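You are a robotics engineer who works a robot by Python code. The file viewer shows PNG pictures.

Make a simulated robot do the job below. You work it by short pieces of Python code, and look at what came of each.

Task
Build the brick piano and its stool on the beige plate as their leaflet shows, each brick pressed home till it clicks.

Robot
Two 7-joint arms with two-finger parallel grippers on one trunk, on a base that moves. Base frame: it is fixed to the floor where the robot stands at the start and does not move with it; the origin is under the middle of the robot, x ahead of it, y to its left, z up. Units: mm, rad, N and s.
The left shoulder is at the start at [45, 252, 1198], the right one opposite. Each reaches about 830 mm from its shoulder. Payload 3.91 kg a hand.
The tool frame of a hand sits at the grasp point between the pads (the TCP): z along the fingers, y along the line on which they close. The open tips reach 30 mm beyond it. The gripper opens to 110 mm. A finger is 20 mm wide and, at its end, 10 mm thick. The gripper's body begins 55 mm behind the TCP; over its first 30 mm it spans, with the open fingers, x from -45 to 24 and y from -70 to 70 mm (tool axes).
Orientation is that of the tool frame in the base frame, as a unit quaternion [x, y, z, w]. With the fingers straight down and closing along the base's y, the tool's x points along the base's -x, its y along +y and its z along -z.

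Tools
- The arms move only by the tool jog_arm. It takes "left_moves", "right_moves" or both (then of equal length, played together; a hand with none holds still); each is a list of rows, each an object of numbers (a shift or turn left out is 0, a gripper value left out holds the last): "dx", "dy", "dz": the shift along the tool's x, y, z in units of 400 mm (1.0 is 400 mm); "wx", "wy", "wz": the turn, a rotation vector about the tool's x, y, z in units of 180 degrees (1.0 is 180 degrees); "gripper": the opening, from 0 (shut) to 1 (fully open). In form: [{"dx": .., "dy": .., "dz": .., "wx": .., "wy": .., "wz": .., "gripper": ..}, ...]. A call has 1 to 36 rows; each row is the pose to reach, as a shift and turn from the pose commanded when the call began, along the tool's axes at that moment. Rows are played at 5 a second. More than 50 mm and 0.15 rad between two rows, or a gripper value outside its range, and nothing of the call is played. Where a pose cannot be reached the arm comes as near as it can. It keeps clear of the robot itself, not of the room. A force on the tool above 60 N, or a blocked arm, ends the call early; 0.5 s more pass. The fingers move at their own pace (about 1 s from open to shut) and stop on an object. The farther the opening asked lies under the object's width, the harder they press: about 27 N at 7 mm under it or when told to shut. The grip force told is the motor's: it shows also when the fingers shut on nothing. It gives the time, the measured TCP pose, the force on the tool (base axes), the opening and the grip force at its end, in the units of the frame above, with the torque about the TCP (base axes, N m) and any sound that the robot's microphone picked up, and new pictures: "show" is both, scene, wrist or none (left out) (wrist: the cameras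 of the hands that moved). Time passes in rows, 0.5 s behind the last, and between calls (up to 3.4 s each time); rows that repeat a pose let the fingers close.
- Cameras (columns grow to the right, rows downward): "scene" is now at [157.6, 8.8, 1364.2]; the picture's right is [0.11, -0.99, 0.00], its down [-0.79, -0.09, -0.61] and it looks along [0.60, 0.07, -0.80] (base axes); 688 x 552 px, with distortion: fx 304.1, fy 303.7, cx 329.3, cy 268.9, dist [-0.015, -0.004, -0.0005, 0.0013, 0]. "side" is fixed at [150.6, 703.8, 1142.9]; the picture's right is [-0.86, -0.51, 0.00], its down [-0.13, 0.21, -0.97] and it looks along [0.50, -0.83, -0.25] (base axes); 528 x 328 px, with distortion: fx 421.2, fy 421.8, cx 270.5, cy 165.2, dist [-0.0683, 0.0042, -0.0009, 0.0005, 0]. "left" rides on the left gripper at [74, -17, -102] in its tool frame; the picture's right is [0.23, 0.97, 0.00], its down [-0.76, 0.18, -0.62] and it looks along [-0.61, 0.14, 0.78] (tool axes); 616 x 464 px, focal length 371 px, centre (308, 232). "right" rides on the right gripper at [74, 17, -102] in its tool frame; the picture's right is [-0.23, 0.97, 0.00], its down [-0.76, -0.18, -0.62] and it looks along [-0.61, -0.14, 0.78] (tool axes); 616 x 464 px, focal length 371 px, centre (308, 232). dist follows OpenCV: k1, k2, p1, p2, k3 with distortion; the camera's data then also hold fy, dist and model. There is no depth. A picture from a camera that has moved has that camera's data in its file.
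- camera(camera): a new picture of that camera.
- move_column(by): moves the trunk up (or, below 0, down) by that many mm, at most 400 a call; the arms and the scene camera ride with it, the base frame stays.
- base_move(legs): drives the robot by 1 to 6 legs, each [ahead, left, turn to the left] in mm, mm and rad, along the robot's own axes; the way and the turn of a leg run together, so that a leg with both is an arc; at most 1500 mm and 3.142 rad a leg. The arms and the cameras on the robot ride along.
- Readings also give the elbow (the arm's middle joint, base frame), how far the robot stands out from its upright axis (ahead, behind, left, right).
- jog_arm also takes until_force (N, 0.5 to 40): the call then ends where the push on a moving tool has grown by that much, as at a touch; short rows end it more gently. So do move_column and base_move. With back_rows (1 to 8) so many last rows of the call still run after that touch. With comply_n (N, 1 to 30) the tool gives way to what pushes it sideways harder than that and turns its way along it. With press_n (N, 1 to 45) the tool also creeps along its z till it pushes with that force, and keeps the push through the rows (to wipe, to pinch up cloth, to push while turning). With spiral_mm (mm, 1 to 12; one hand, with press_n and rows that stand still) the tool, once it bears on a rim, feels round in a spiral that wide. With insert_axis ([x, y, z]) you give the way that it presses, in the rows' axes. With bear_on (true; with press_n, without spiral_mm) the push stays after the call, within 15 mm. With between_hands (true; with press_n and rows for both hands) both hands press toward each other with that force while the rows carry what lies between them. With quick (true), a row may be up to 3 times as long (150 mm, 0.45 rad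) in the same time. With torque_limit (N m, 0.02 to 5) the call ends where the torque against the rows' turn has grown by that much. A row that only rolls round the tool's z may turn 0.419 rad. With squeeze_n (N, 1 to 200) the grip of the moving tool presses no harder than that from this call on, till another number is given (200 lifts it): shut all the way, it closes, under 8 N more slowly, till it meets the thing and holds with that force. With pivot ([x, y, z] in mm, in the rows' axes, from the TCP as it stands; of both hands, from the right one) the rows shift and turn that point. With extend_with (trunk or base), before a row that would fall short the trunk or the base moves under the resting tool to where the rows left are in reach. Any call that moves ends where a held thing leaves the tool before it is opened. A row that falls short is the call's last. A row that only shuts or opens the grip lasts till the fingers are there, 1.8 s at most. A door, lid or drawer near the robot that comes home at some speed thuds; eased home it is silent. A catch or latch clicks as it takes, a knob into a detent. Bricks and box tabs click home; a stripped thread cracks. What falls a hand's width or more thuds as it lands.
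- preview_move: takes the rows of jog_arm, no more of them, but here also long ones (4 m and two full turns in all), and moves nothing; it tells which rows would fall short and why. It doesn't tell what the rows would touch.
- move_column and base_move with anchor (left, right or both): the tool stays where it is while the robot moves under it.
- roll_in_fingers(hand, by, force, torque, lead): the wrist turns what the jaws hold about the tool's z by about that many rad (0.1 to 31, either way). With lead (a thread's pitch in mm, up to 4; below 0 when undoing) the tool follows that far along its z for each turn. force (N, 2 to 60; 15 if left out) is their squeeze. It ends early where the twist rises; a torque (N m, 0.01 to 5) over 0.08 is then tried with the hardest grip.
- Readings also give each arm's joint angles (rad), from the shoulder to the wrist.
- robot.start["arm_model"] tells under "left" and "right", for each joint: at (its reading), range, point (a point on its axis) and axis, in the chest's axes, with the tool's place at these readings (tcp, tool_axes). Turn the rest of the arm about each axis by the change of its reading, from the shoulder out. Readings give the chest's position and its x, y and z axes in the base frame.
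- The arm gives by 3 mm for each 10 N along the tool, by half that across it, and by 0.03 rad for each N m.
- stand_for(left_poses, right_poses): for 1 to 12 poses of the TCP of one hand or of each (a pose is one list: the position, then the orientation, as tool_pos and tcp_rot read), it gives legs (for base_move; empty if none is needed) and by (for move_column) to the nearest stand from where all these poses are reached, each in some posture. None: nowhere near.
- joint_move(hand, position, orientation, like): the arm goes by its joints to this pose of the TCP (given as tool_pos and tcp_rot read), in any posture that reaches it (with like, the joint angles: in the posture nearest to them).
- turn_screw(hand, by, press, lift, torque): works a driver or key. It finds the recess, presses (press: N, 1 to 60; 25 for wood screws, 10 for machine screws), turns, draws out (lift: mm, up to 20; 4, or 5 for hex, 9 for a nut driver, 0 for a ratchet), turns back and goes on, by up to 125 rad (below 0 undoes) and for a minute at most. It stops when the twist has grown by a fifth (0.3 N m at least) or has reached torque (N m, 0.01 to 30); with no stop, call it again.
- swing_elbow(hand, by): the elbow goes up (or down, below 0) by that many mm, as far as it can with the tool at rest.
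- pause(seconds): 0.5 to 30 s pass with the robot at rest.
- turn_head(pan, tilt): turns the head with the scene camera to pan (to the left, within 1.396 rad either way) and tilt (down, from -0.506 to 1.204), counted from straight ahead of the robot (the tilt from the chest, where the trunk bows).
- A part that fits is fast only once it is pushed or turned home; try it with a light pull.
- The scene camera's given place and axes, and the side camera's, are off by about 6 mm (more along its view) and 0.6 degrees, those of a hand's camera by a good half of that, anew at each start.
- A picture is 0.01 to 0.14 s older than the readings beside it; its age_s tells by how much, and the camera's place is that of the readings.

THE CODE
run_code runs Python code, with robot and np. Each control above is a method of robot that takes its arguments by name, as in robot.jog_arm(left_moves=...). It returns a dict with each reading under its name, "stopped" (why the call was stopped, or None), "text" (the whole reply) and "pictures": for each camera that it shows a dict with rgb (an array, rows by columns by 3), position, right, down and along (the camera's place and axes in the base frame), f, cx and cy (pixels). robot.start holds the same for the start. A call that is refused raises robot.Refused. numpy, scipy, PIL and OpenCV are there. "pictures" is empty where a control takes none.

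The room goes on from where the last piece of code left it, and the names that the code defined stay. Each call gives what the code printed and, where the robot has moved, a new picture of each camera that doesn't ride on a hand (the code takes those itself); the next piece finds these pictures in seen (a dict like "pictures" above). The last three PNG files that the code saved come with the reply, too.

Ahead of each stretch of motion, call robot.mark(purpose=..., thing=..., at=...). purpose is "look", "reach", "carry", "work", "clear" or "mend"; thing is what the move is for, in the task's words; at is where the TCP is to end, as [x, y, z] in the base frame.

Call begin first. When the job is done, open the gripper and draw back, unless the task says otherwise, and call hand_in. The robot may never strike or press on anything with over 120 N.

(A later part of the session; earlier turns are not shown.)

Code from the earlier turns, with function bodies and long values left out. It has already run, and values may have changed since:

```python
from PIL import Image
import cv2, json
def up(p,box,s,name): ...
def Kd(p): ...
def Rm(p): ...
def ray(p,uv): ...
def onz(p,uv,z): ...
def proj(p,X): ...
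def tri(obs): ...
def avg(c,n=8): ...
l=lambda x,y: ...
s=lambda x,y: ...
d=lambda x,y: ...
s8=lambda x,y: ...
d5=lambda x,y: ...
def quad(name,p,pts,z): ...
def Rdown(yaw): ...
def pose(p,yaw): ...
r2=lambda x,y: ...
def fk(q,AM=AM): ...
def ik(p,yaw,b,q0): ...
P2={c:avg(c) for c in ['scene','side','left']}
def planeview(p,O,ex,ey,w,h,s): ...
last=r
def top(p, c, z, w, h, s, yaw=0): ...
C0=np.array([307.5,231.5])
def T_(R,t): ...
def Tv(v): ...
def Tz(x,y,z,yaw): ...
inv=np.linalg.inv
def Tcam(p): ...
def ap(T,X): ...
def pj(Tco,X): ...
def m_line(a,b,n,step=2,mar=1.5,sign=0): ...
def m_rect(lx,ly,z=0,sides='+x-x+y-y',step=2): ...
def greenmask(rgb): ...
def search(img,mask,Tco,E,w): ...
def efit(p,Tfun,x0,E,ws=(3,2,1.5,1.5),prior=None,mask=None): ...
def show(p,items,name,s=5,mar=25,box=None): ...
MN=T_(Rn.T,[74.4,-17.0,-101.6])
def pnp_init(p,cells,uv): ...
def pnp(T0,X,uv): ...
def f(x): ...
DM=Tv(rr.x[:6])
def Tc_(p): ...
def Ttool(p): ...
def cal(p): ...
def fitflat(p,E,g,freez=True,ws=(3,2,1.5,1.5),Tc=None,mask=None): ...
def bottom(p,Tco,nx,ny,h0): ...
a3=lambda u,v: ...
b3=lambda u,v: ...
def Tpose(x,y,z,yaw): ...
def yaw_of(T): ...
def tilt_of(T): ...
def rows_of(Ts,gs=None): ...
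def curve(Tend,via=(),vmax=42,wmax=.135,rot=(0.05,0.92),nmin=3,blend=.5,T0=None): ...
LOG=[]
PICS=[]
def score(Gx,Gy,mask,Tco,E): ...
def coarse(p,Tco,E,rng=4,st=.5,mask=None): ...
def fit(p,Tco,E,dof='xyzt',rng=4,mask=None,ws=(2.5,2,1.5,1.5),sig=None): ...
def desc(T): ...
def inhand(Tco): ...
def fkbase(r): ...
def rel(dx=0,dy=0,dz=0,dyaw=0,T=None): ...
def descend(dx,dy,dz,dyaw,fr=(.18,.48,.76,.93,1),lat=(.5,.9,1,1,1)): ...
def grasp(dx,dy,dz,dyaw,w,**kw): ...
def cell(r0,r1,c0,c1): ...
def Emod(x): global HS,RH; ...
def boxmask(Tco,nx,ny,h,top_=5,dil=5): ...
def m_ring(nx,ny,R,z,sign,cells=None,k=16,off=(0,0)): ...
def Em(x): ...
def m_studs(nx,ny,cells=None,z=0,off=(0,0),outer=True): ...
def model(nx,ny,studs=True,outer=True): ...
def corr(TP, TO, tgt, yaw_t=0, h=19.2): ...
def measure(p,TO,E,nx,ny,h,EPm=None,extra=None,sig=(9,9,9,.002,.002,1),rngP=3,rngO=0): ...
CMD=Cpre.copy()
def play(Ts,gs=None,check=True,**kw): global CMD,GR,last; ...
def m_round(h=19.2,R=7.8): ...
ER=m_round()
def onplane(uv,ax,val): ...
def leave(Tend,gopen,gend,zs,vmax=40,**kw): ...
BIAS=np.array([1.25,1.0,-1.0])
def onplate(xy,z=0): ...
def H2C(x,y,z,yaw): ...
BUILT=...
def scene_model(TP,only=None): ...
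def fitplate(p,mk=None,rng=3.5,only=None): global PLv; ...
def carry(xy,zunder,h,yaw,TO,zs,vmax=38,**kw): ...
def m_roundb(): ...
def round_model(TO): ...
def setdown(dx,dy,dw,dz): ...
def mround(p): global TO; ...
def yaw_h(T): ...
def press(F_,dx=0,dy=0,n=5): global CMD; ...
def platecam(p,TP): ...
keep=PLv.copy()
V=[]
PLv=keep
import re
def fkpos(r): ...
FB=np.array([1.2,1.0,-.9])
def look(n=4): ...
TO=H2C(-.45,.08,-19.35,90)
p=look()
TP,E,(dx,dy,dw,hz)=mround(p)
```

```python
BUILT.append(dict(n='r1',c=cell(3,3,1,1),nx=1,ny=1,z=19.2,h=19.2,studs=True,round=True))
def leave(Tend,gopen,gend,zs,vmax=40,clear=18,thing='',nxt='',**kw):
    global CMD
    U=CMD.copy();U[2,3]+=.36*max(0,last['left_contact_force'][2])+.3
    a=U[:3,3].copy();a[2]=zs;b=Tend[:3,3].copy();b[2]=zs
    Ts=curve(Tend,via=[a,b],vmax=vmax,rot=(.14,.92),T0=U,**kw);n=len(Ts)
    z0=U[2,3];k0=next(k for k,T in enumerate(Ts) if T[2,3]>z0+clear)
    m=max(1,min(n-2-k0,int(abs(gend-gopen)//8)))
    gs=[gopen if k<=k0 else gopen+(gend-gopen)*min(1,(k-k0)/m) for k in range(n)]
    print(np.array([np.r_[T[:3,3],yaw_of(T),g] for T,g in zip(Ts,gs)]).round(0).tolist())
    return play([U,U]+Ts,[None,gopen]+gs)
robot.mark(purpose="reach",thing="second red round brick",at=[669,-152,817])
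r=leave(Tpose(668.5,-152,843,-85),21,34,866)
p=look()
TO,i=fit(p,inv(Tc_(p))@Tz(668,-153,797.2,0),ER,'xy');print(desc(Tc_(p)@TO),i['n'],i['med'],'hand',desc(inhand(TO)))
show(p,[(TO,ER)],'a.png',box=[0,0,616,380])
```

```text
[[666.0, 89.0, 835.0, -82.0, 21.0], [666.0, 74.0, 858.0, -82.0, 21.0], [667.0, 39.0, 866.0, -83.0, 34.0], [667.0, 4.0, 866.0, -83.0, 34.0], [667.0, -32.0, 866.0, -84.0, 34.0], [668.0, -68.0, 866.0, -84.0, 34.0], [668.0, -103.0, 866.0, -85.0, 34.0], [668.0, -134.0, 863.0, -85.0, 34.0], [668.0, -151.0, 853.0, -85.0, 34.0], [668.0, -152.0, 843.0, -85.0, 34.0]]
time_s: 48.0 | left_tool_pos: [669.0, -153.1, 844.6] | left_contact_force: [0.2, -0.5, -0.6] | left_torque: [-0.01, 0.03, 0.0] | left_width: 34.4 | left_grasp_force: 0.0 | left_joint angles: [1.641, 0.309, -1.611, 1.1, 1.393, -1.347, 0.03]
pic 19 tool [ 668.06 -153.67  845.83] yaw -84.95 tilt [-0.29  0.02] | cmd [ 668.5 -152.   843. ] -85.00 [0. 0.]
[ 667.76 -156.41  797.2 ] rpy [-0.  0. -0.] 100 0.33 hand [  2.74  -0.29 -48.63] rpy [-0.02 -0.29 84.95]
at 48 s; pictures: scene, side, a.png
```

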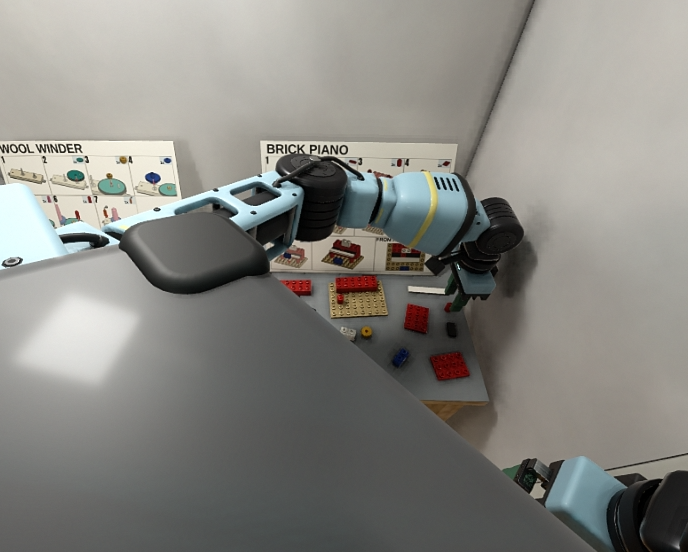

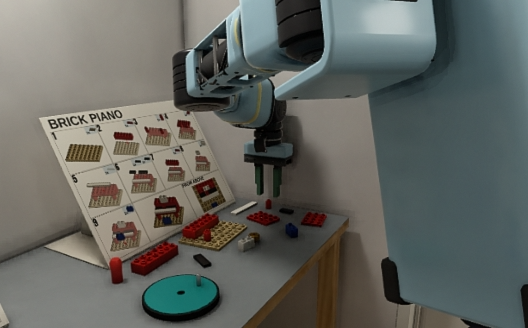

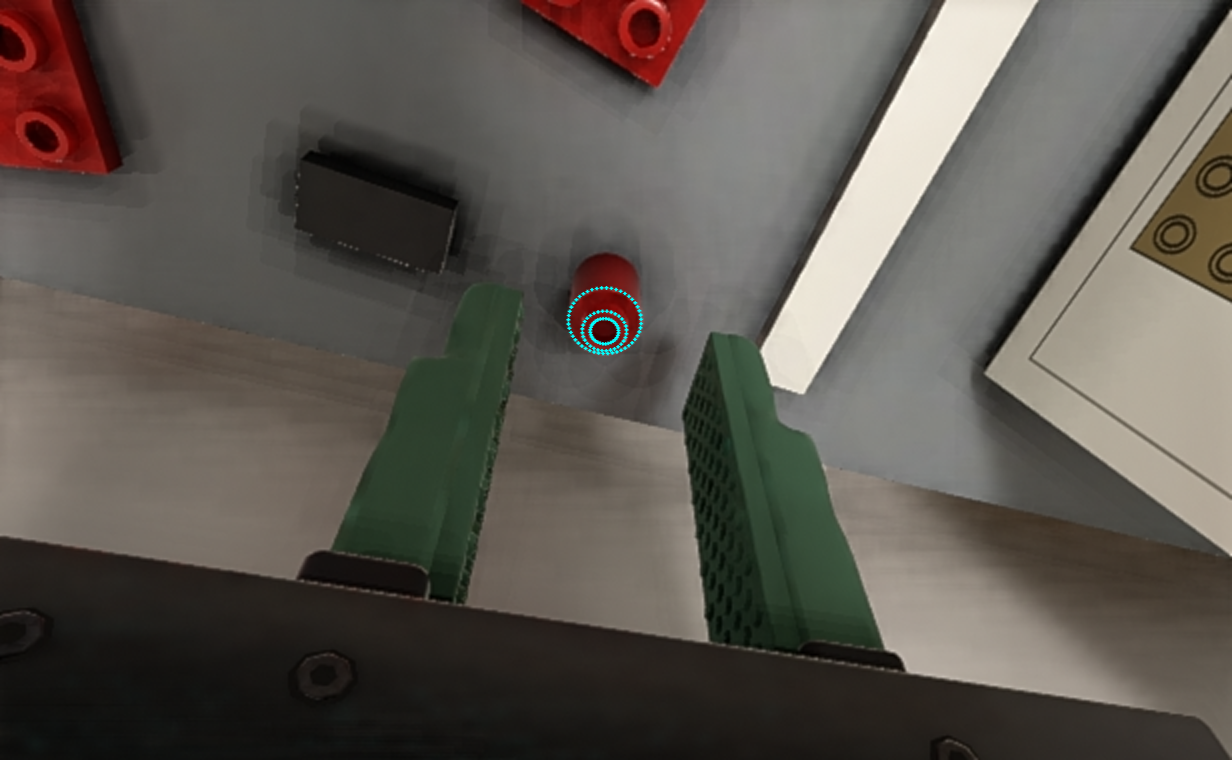

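```python
CMD[2,3]+=1.5;CMD[:2,3]+=[-.2,-1]
r=grasp(2.1,-.3,-29.2,0,15.6)
p=look()
TO,i=fit(p,inv(Tc_(p))@Tz(*Ttool(p)[:2,3],797.2,0),ER,'xy');print(desc(inhand(TO)),i['n'],i['med'])
TO=H2C(*inhand(TO)[:3,3],90)
assert 12<r['left_width']<17 and abs(inhand(TO)[0,3])<3
tgt=cell(3,3,6,6);tg=onplate(tgt)
robot.mark(purpose="carry",thing="second red round brick",at=[tg[0],tg[1],823])
r=carry(tgt,7,19.2,PLv[3]-90,TO,856)
p=look();TP,E,(dx,dy,dw,hz)=mround(p)
show(p,[(TO,round_model(TO)),(TP,E)],'a.png',box=[100,0,516,320])
```

```text
time_s: 49.6 | left_tool_pos: [668.3, -155.5, 815.6] | left_contact_force: [0.6, 0.4, 0.3] | left_mean force: [-0.16, -0.05, -0.04] | left_torque: [0.02, 0.01, 0.01] | left_width: 14.6 | left_grasp_force: 21.4 | left_joint angles: [1.592, 0.271, -1.614, 1.023, 1.372, -1.304, -0.003]
pic 20 tool [ 666.39 -156.43  816.42] yaw -85.02 tilt [-0.25  0.1 ] | cmd [ 668.18 -155.12  815.3 ] -85.00 [0. 0.]
[  0.06   0.17 -19.22] rpy [-0.1  -0.25 85.02] 85 0.49
time_s: 51.7 | left_tool_pos: [679.6, 8.0, 828.8] | left_contact_force: [-0.4, -0.7, 0.1] | left_torque: [0.02, 0.04, 0.0] | left_width: 14.6 | left_grasp_force: 20.9 | left_joint angles: [1.593, 0.799, -1.658, 1.66, 1.307, -1.278, 0.166]
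pic 21 tool [678.22   7.06 829.73] yaw -82.47 tilt [-0.02 -0.05] | cmd [677.39   8.44 828.72] -82.22 [0. 0.]
plate [680.14  48.79 785.08] rpy [-0.12  0.18  7.79] 1001 0.17
[  0.42   0.19 -19.65] rpy [ 0.  0. 90.] 98 0.44
underside [ -7.41 -41.55   5.69] err [ 0.59 -1.55] dyaw 0.00
at 52 s; pictures: scene, side, a.png
```

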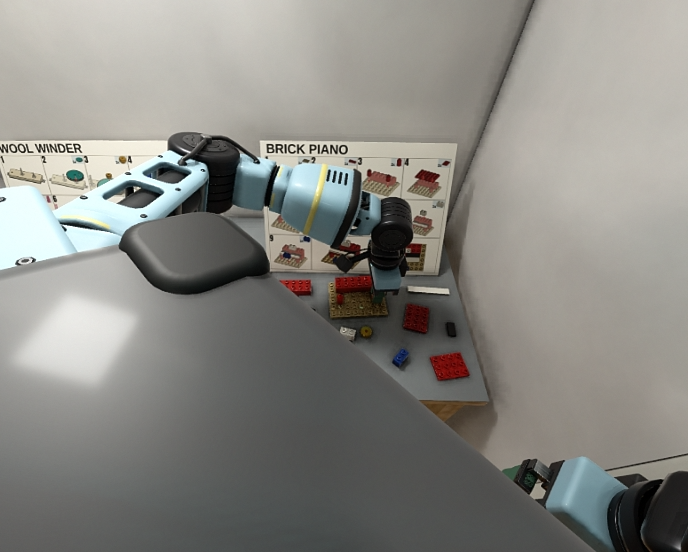

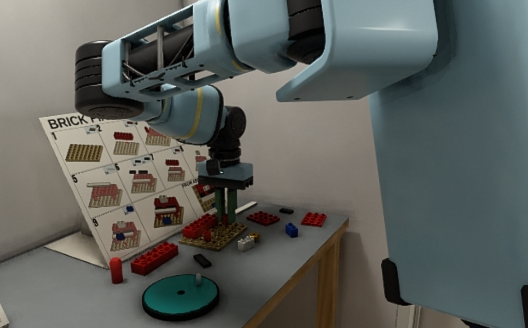

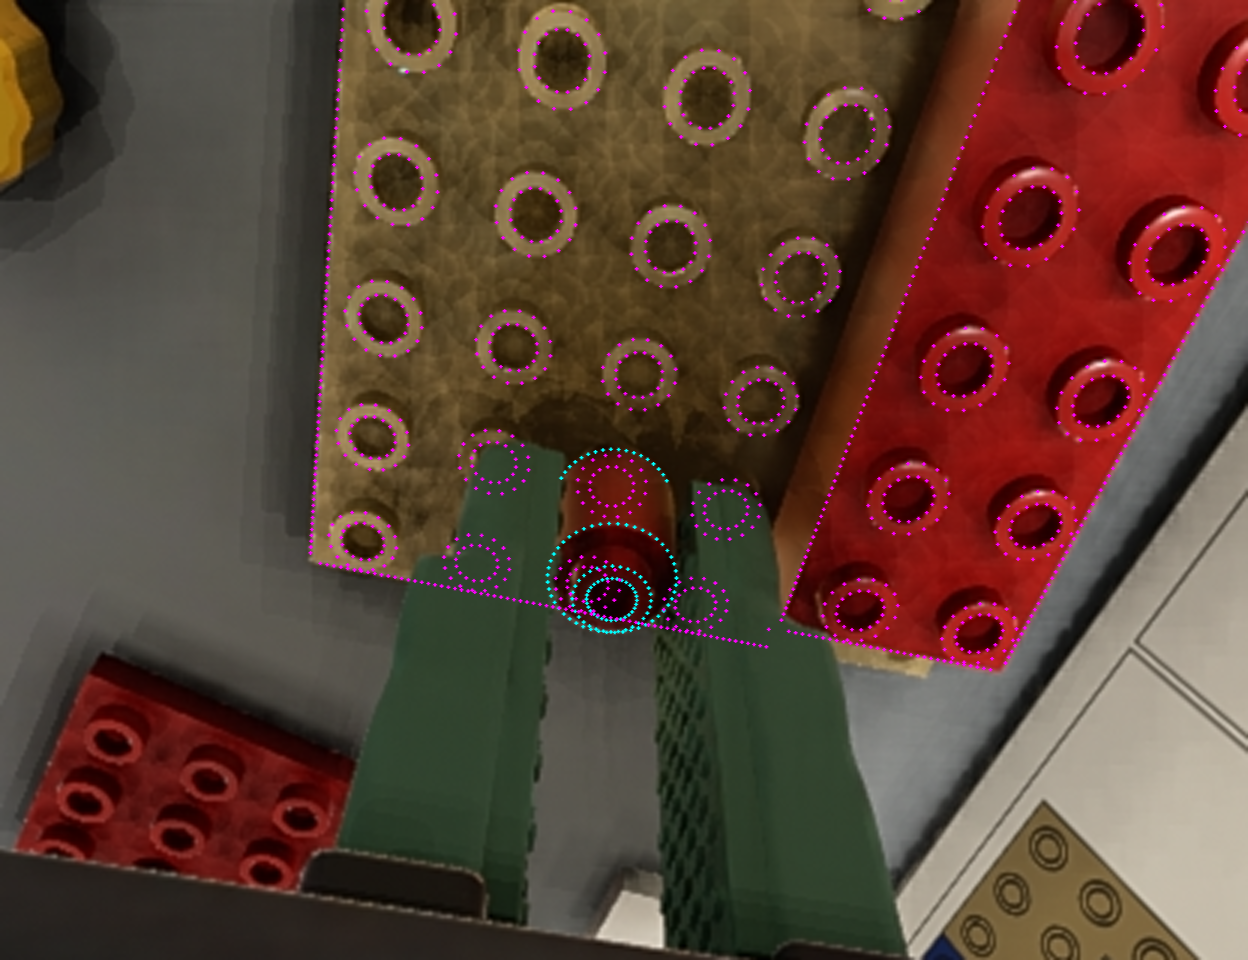

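```python
def mround(p):
    global TO
    TP,E=fitplate(p,greenmask(p['rgb'])|boxmask(TO,1,1,19.2))
    TO,i=fit(p,TO,round_model(TO),'xy',rng=0);print(desc(inhand(TO)),i['n'],i['med'])
    TO=H2C(*inhand(TO)[:3,3],yaw_h(TP))
    return TP,E,corr(TP,TO,tgt)
TO=H2C(.1,.17,-19.25,90);TP,E,(dx,dy,dw,hz)=mround(p)
robot.mark(purpose="work",thing="second red round brick",at=[677,9,823])
r=setdown(dx,dy,0,hz-2.4)
p=look();TP,E,(dx,dy,dw,hz)=mround(p)
if hz<3.6 and np.hypot(dx,dy)<.6:
    r=press(18,0,0,4)
    p=look();TP,E,(dx,dy,dw,hz)=mround(p)
show(p,[(TO,round_model(TO)),(TP,E)],'a.png',box=[180,60,450,260])
```

```text
plate [680.14  48.79 785.08] rpy [-0.12  0.18  7.79] 1001 0.17
[  0.18   0.14 -19.25] rpy [ 0.  0. 90.] 99 0.5
underside [ -7.46 -41.31   6.08] err [ 0.54 -1.31] dyaw 0.00
time_s: 52.8 | left_tool_pos: [676.6, 10.1, 825.5] | left_contact_force: [0.7, 0.6, 1.3] | left_torque: [0.06, 0.03, 0.02] | left_width: 14.6 | left_grasp_force: 20.6 | left_joint angles: [1.587, 0.799, -1.66, 1.66, 1.302, -1.272, 0.169]
pic 22 tool [676.84   8.08 826.4 ] yaw -82.47 tilt [ 0.08 -0.08] | cmd [676.68   9.66 825.03] -82.22 [0. 0.]
plate [679.56  48.98 784.93] rpy [-0.13  0.14  7.69] 1010 0.17
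[  0.19   0.15 -19.25] rpy [ 0.    0.   90.26] 103 0.41
underside [ -7.98 -40.42   2.91] err [ 0.02 -0.42] dyaw 0.00
time_s: 53.8 | left_tool_pos: [678.0, 10.2, 822.3] | left_contact_force: [-2.6, 3.7, 17.6] | left_mean force: [-1.35, 2.29, 10.67] | left_torque: [0.17, 0.09, -0.02] | left_width: 14.6 | left_grasp_force: 20.9 | left_joint angles: [1.578, 0.792, -1.658, 1.646, 1.299, -1.269, 0.162] | heard: click
pic 23 tool [676.39   8.21 822.73] yaw -82.38 tilt [ 0.19 -0.  ] | cmd [676.68   9.66 814.46] -82.22 [0. 0.]
plate [679.05  49.22 784.77] rpy [-0.11  0.02  7.72] 1011 0.17
[  0.26   0.21 -19.25] rpy [ 0.    0.   90.17] 100 0.49
underside [ -7.81 -40.55  -0.58] err [ 0.19 -0.55] dyaw 0.00
at 54 s; pictures: scene, side, a.png
```

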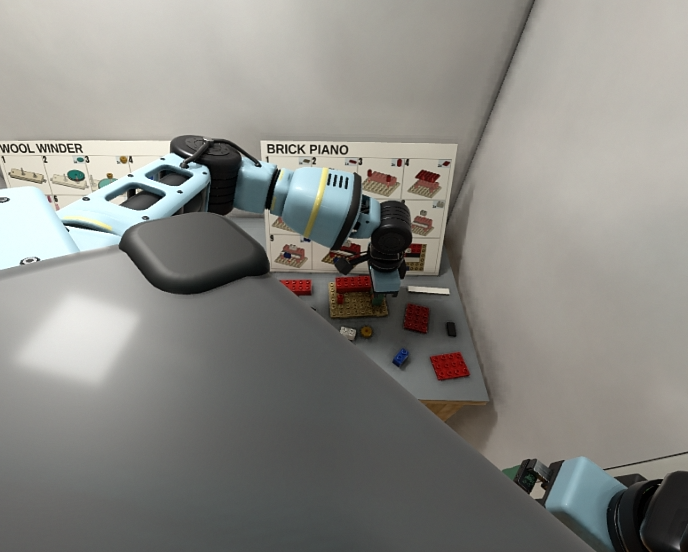

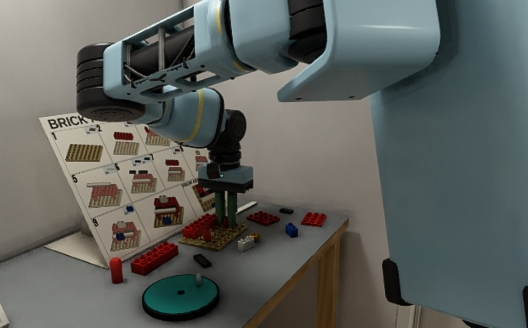

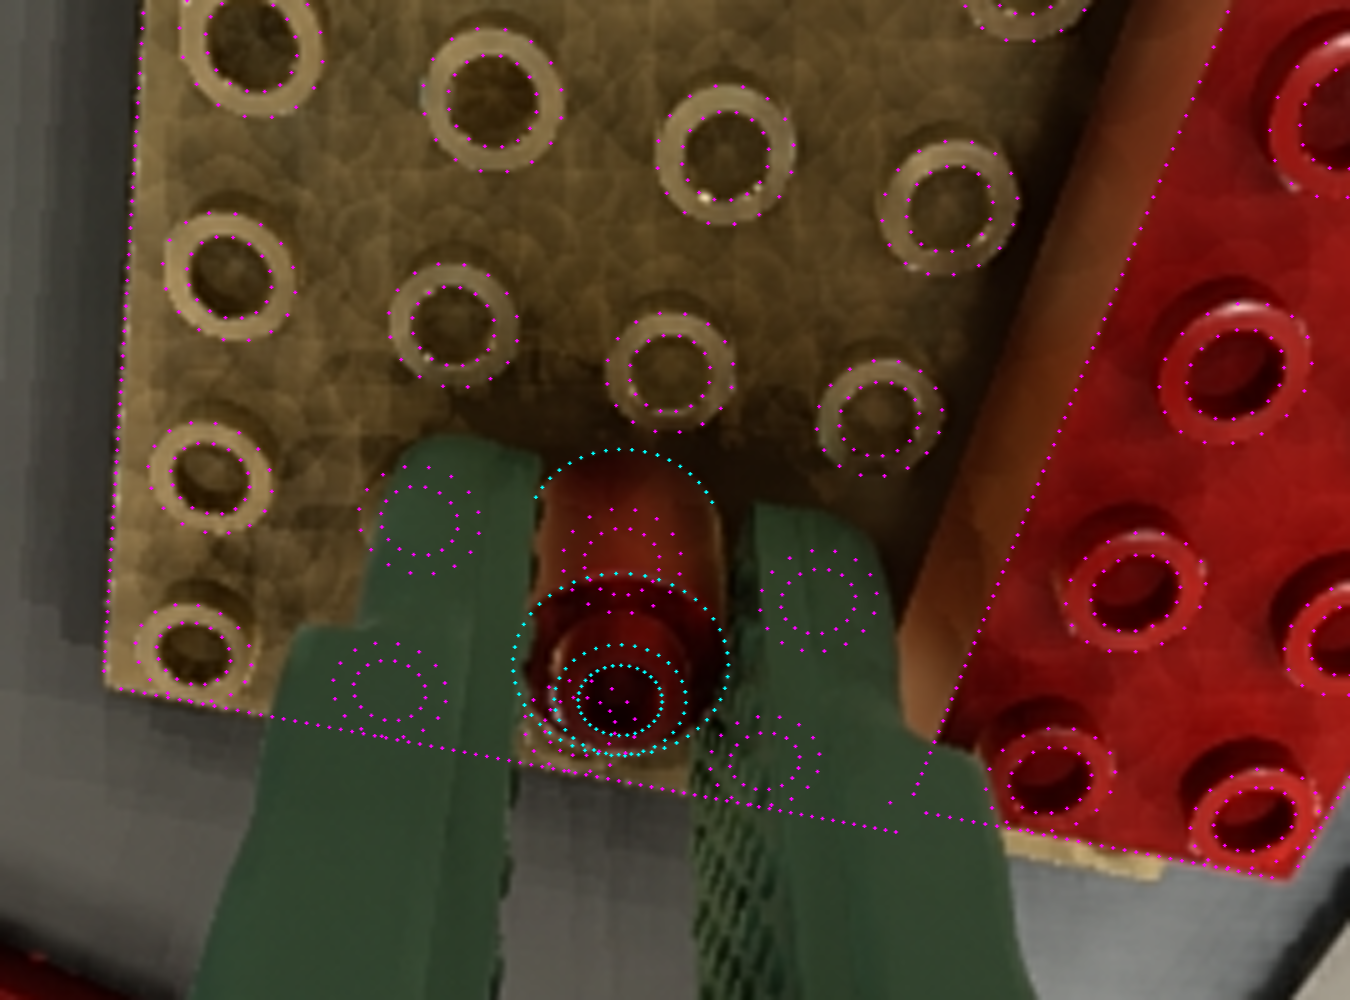

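```python
BUILT.append(dict(n='r2',c=cell(3,3,6,6),nx=1,ny=1,z=19.2,h=19.2,studs=True,round=True))
CMD[2,3]+=.7
robot.mark(purpose="reach",thing="red 3x4 plate",at=[639,-83,809])
r=leave(Tpose(638.5,-82,832,-101.8),21,78,864)
p=look()
E43=model(4,3)
TO,i=fit(p,inv(Tc_(p))@Tz(638.5,-82.5,784.6,-11.8),E43,'xyzt');print(desc(Tc_(p)@TO),i['n'],i['med'],'hand',desc(inhand(TO)))
show(p,[(TO,E43)],'a.png',box=[0,0,616,380])
```

```text
[[677.0, 10.0, 834.0, -82.0, 21.0], [673.0, -0.0, 855.0, -84.0, 21.0], [662.0, -26.0, 864.0, -90.0, 35.0], [651.0, -52.0, 863.0, -96.0, 50.0], [642.0, -75.0, 855.0, -100.0, 64.0], [639.0, -82.0, 841.0, -102.0, 78.0], [638.0, -82.0, 832.0, -102.0, 78.0]]
time_s: 56.2 | left_tool_pos: [638.5, -80.0, 830.0] | left_contact_force: [0.0, -0.4, 0.0] | left_torque: [0.0, 0.02, 0.01] | left_width: 77.5 | left_grasp_force: 0.0 | left_joint angles: [1.611, 0.536, -1.658, 1.499, 1.318, -1.318, -0.077]
pic 24 tool [637.37 -81.97 829.63] yaw -101.78 tilt [0.05 0.18] | cmd [638.5 -82.  832. ] -101.80 [0. 0.]
[637.15 -82.92 784.81] rpy [ -0.     0.   -11.65] 595 0.2 hand [  1.11  -0.03 -44.81] rpy [-0.18  0.01 90.13]
at 56 s; pictures: scene, side, a.png
```

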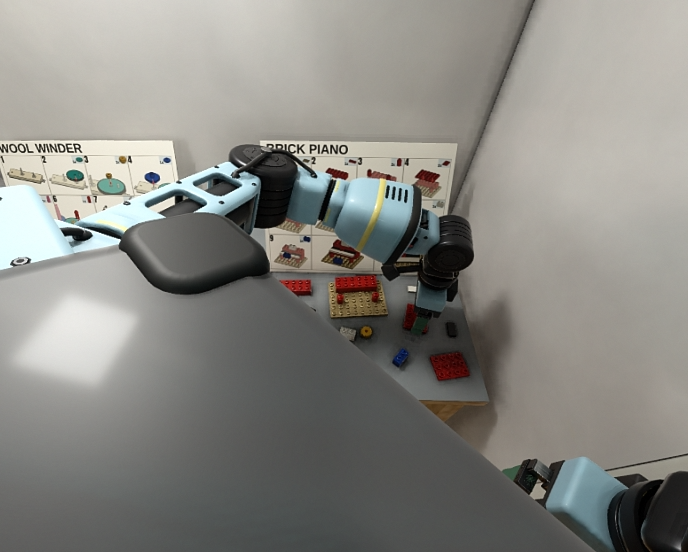

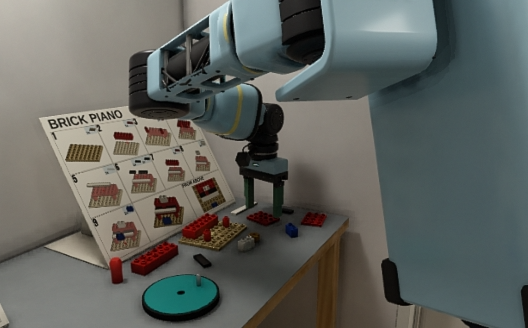

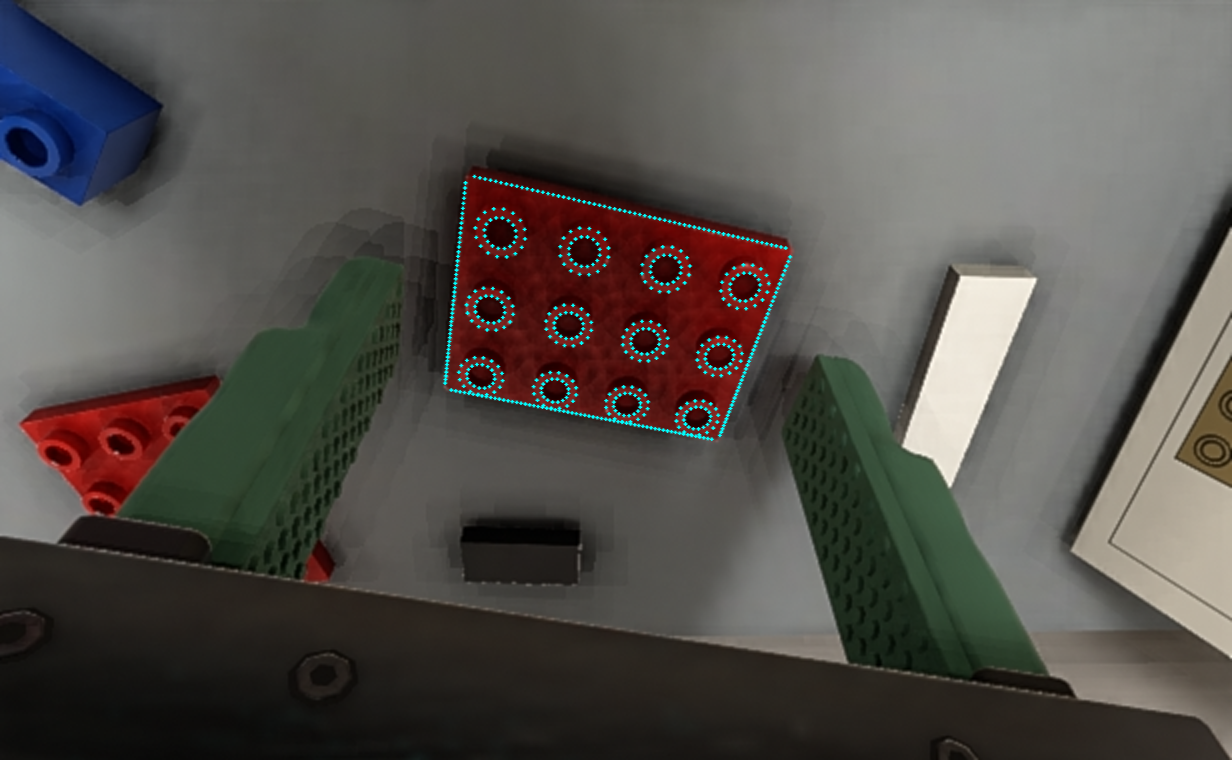

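```python
def resync(p):
    global CMD
    d=Ttool(p)[:3,3]-[.3,-.8,1.0]-CMD[:3,3];CMD[2,3]+=d[2];CMD[:2,3]+=.5*d[:2]
resync(p);h=inhand(TO)[:3,3]
r=grasp(h[0],h[1],h[2]+24.4,yaw_h(TO)-90,63.6)
p=look()
TO,i=fit(p,H2C(0,0,-24.4,90),E43,'xyzabt',rng=2.5,sig=[9,9,9,.003,.003,1]);print(desc(inhand(TO)),i['n'],i['med'])
assert 60<r['left_width']<65 and abs(inhand(TO)[2,3]+24.4)<1.6
def mpart(p,E_,nx,ny,h,yaw_t=0,rng=0,dof='xyzabt',sig=(9,9,9,.003,.003,1)):
    global TO
    TP,E=fitplate(p,greenmask(p['rgb'])|boxmask(TO,nx,ny,h))
    TO,i=fit(p,TO,E_,dof,rng=rng,sig=sig);print('in hand',desc(inhand(TO)),i['n'],i['med'],'| on plate',desc(inv(TP)@TO))
    return TP,E,corr(TP,TO,tgt,yaw_t,h)
tgt=cell(0,3,1,3);tg=onplate(tgt)
robot.mark(purpose="carry",thing="red 3x4 plate",at=[tg[0],tg[1],835])
r=carry(tgt,19.2+7.5,6.4,PLv[3]-90-(yaw_h(TO)-90),TO,864)
p=look();TP,E,(dx,dy,dw,hz)=mpart(p,E43,4,3,6.4)
show(p,[(TO,E43),(TP,E)],'a.png',box=[60,0,556,340])
```

```text
time_s: 57.9 | left_tool_pos: [639.0, -83.5, 810.8] | left_contact_force: [0.3, -0.3, 2.0] | left_mean force: [0.49, 0.32, 2.31] | left_torque: [-0.01, 0.04, 0.03] | left_width: 62.7 | left_grasp_force: 22.2 | left_joint angles: [1.58, 0.517, -1.662, 1.454, 1.299, -1.288, -0.091]
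pic 25 tool [638.63 -84.34 811.06] yaw -101.82 tilt [0.06 0.17] | cmd [637.53 -82.67 808.22] -101.67 [0. 0.]
[ -0.63   0.08 -26.04] rpy [-0.44  0.06 90.06] 591 0.19
Traceback (most recent call last):
  File "code41", line 9, in <module>
    assert 60<r['left_width']<65 and abs(inhand(TO)[2,3]+24.4)<1.6
           ^^^^^^^^^^^^^^^^^^^^^^^^^^^^^^^^^^^^^^^^^^^^^^^^^^^^^^^
AssertionError
at 58 s; pictures: scene, side
```

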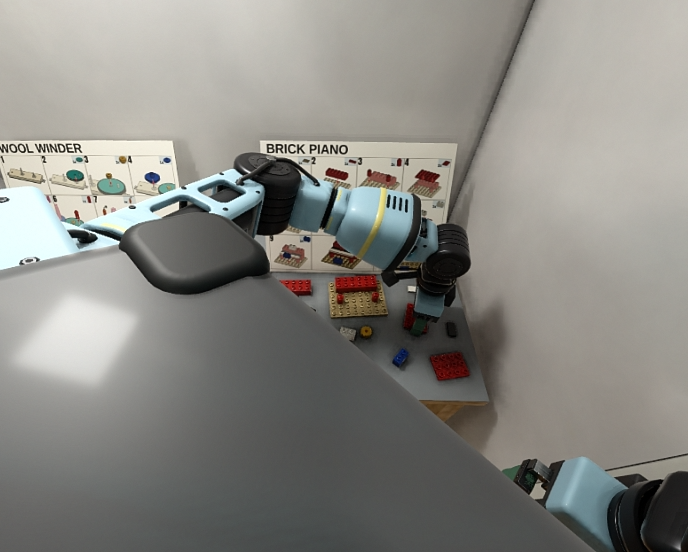

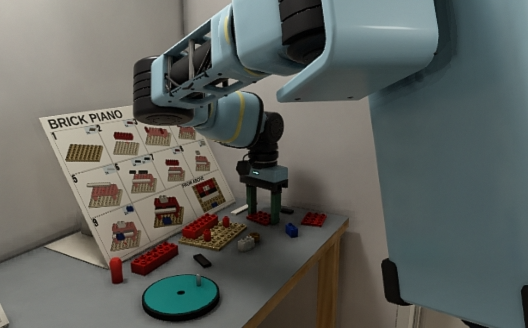

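```python
Tt=inv(MN@DM);w=p['w']/2
im=show(dict(rgb=g_img) if False else dict(rgb=np.clip((p['rgb']/255.)**.65*255,0,255).astype('u1')),[(TO,m_rect(63.6,47.6,-6.4,step=2)),(Tt,np.array([[9.45,w,30],[9.45,-w,30],[9.45,w,32.4],[9.45,-w,32.4]]))],'a.png',box=[170,70,450,260])
```

```text
at 58 s; pictures: a.png
```

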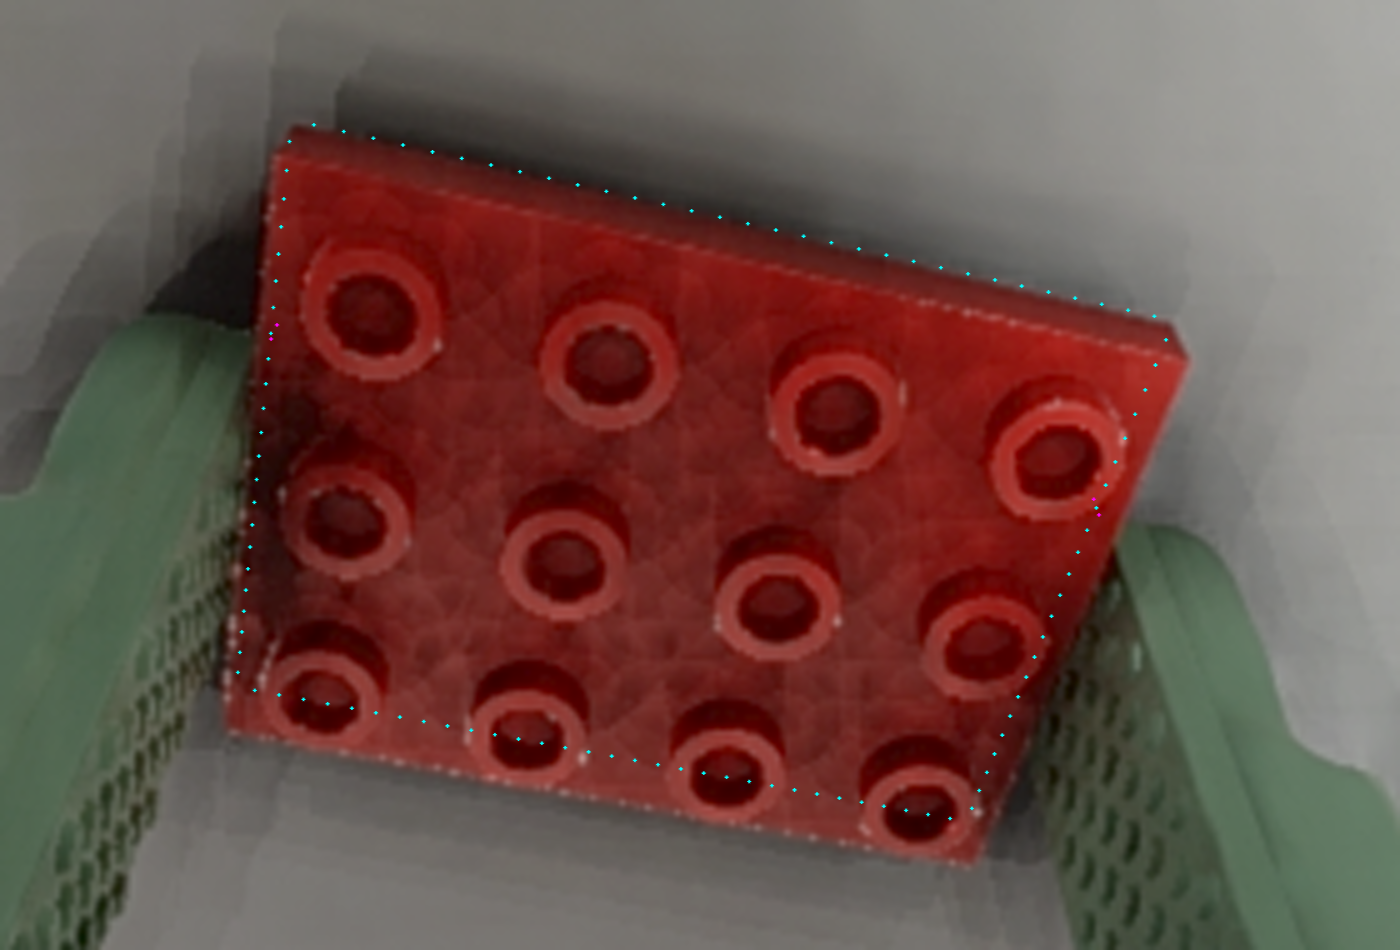

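```python
def mpart(p,E_,nx,ny,h,yaw_t=0,rng=0,dof='xyzabt',sig=(9,9,9,.003,.003,1)):
    global TO
    TP,E=fitplate(p,greenmask(p['rgb'])|boxmask(TO,nx,ny,h))
    TO,i=fit(p,TO,E_,dof,rng=rng,sig=sig);print('in hand',desc(inhand(TO)),i['n'],i['med'],'| on plate',desc(inv(TP)@TO))
    return TP,E,corr(TP,TO,tgt,yaw_t,h)
tgt=cell(0,3,1,3);tg=onplate(tgt)
robot.mark(purpose="carry",thing="red 3x4 plate",at=[tg[0],tg[1],836])
r=carry(tgt,19.2+7.5,6.4,PLv[3]-90-(yaw_h(TO)-90),TO,866)
p=look();TP,E,(dx,dy,dw,hz)=mpart(p,E43,4,3,6.4)
show(p,[(TO,E43),(TP,E)],'a.png',box=[60,0,556,340])
```

```text
time_s: 60.1 | left_tool_pos: [694.2, 74.2, 843.6] | left_contact_force: [0.5, 0.4, -0.2] | left_torque: [0.01, 0.0, 0.02] | left_width: 62.7 | left_grasp_force: 22.5 | left_joint angles: [1.59, 0.997, -1.641, 1.791, 1.314, -1.276, 0.093]
pic 26 tool [692.75  72.96 844.72] yaw -82.57 tilt [ 0.06 -0.21] | cmd [691.69  74.51 842.44] -82.34 [-0.  0.]
plate [679.64  49.37 784.21] rpy [ 0.01 -0.02  8.23] 1019 0.21
in hand [ -0.25   0.17 -26.61] rpy [-0.54  0.02 90.05] 574 0.23 | on plate [16.56 21.63 33.89] rpy [-0.77  0.   -0.76]
underside [16.56 21.54 27.5 ] err [ 0.56 -2.46] dyaw 0.76
at 60 s; pictures: scene, side, a.png
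```

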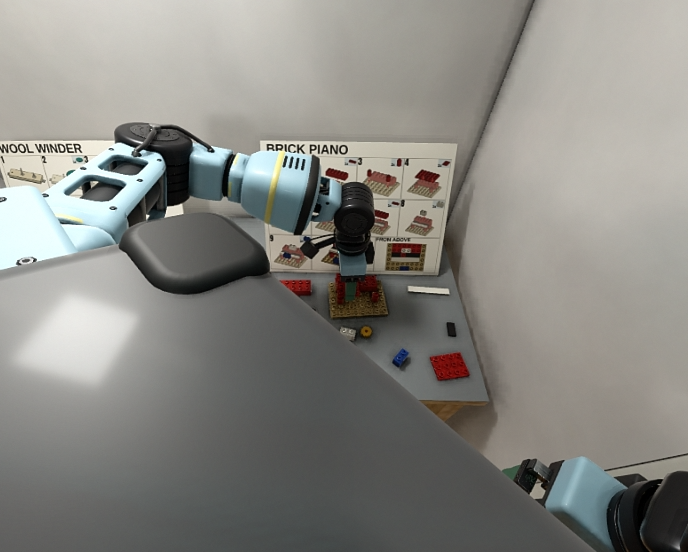

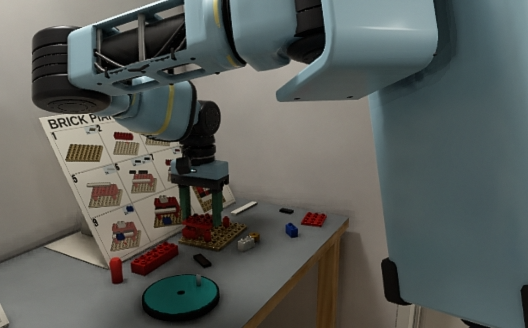

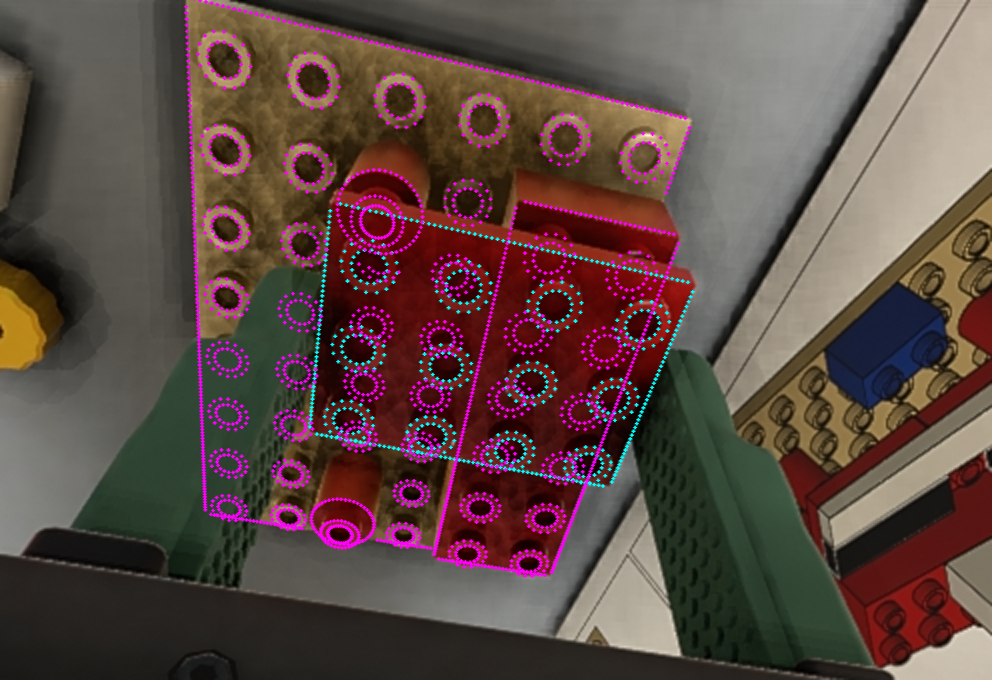

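```python
robot.mark(purpose="work",thing="red 3x4 plate",at=[691,76,836])
r=setdown(dx,dy,dw,hz-19.2-2.4)
p=look();TP,E,(dx,dy,dw,hz)=mpart(p,E43,4,3,6.4)
if hz-19.2<3.6 and np.hypot(dx,dy)<.6 and abs(dw)<.7:
    r=press(26,0,0,5)
    p=look();TP,E,(dx,dy,dw,hz)=mpart(p,E43,4,3,6.4)
show(p,[(TO,E43),(TP,E)],'a.png',box=[130,0,460,310])
```

```text
time_s: 61.1 | left_tool_pos: [692.3, 76.6, 838.8] | left_contact_force: [-0.2, 1.1, 2.5] | left_torque: [0.02, -0.02, -0.03] | left_width: 62.7 | left_grasp_force: 22.5 | left_joint angles: [1.578, 1.0, -1.642, 1.791, 1.304, -1.265, 0.108]
pic 27 tool [691.55  75.44 839.77] yaw -81.67 tilt [ 0.13 -0.16] | cmd [690.78  76.85 836.54] -81.58 [-0.  0.]
plate [679.37  49.89 784.61] rpy [ 0.03 -0.05  8.41] 1052 0.2
in hand [ -0.26   0.17 -26.6 ] rpy [-0.54 -0.02 90.07] 567 0.23 | on plate [16.03 23.69 28.53] rpy [-0.76 -0.08 -0.  ]
underside [16.04 23.6  22.14] err [ 0.04 -0.4 ] dyaw 0.00
time_s: 62.3 | left_tool_pos: [693.1, 76.1, 835.3] | left_contact_force: [-2.5, 4.3, 26.0] | left_mean force: [-1.27, 3.01, 18.24] | left_torque: [0.18, 0.0, 0.01] | left_width: 62.7 | left_grasp_force: 22.2 | left_joint angles: [1.567, 0.993, -1.639, 1.778, 1.297, -1.26, 0.105] | heard: click
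pic 28 tool [691.39  75.76 836.43] yaw -81.67 tilt [ 0.32 -0.26] | cmd [690.78  76.85 824.44] -81.58 [-0.  0.]
plate [679.23  50.19 784.86] rpy [-0.13  0.03  8.36] 1044 0.2
in hand [ -0.24   0.18 -26.47] rpy [-0.33  0.   90.09] 578 0.22 | on plate [16.04 23.58 25.16] rpy [-0.5  -0.31  0.06]
underside [16.07 23.52 18.76] err [ 0.07 -0.48] dyaw -0.06
at 62 s; pictures: scene, side, a.png
```

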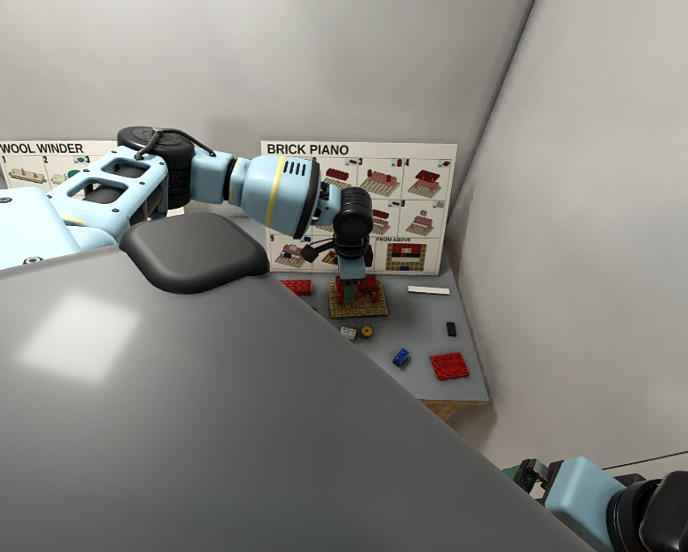

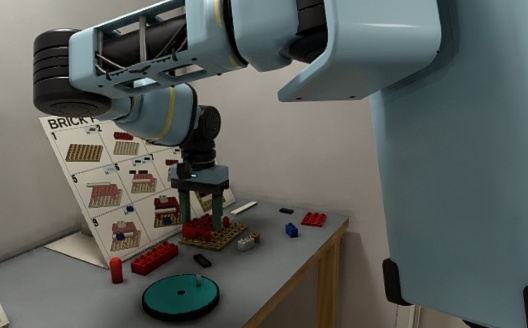

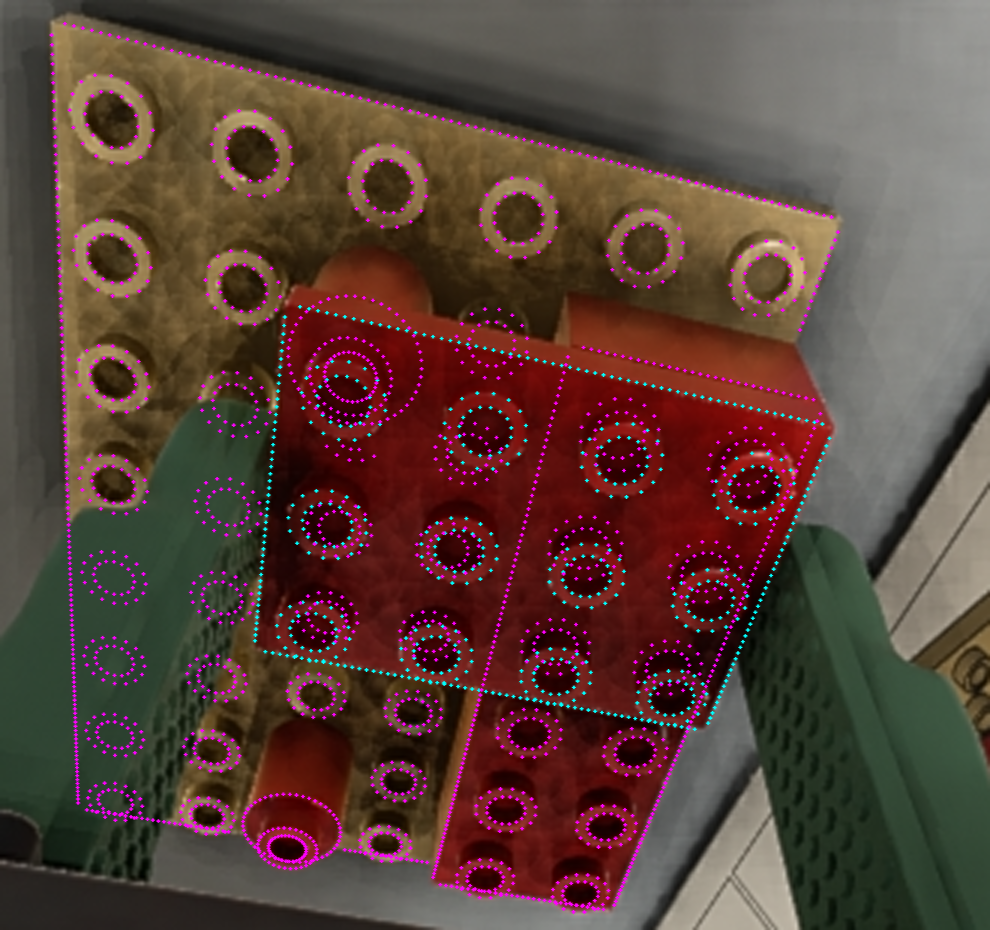

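```python
BUILT.append(dict(n='p1',c=cell(0,3,1,3),nx=4,ny=3,z=25.6,h=6.4,studs=True))
robot.mark(purpose="reach",thing="second red 3x4 plate",at=[533,-135,809])
r=leave(Tpose(533,-135.5,832,13.06),77,77,872,wmax=.14)
p=look();resync(p)
TO,i=fit(p,inv(Tc_(p))@Tz(533,-135.5,784.6,103.06),E43,'xyzt');print(desc(Tc_(p)@TO),i['n'],i['med'],'hand',desc(inhand(TO)))
show(p,[(TO,E43)],'a.png',box=[0,0,616,380])
```

```text
[[690.0, 76.0, 849.0, -82.0, 77.0], [678.0, 60.0, 867.0, -82.0, 77.0], [662.0, 38.0, 872.0, -74.0, 77.0], [649.0, 21.0, 872.0, -67.0, 77.0], [639.0, 7.0, 872.0, -60.0, 77.0], [629.0, -7.0, 872.0, -53.0, 77.0], [619.0, -19.0, 872.0, -45.0, 77.0], [610.0, -31.0, 872.0, -38.0, 77.0], [602.0, -43.0, 872.0, -31.0, 77.0], [592.0, -55.0, 872.0, -23.0, 77.0], [583.0, -68.0, 872.0, -16.0, 77.0], [573.0, -81.0, 872.0, -9.0, 77.0], [563.0, -95.0, 872.0, -2.0, 77.0], [551.0, -112.0, 869.0, 6.0, 77.0], [538.0, -129.0, 860.0, 12.0, 77.0], [533.0, -135.0, 842.0, 13.0, 77.0], [533.0, -136.0, 832.0, 13.0, 77.0]]
time_s: 66.7 | left_tool_pos: [533.6, -135.8, 831.5] | left_contact_force: [-0.3, 0.9, 0.0] | left_torque: [-0.02, 0.01, 0.03] | left_width: 76.9 | left_grasp_force: 0.0 | left_joint angles: [1.473, 0.33, -1.508, 1.548, 1.154, -1.48, 2.15]
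pic 29 tool [ 533.01 -137.22  833.03] yaw 13.16 tilt [0.08 0.07] | cmd [ 533.  -135.5  832. ] 13.06 [0. 0.]
[ 533.29 -136.2   786.15] rpy [  0.     0.   102.97] 593 0.19 hand [  0.42   0.9  -46.87] rpy [ 0.1   0.05 89.81]
at 67 s; pictures: scene, side, a.png
```

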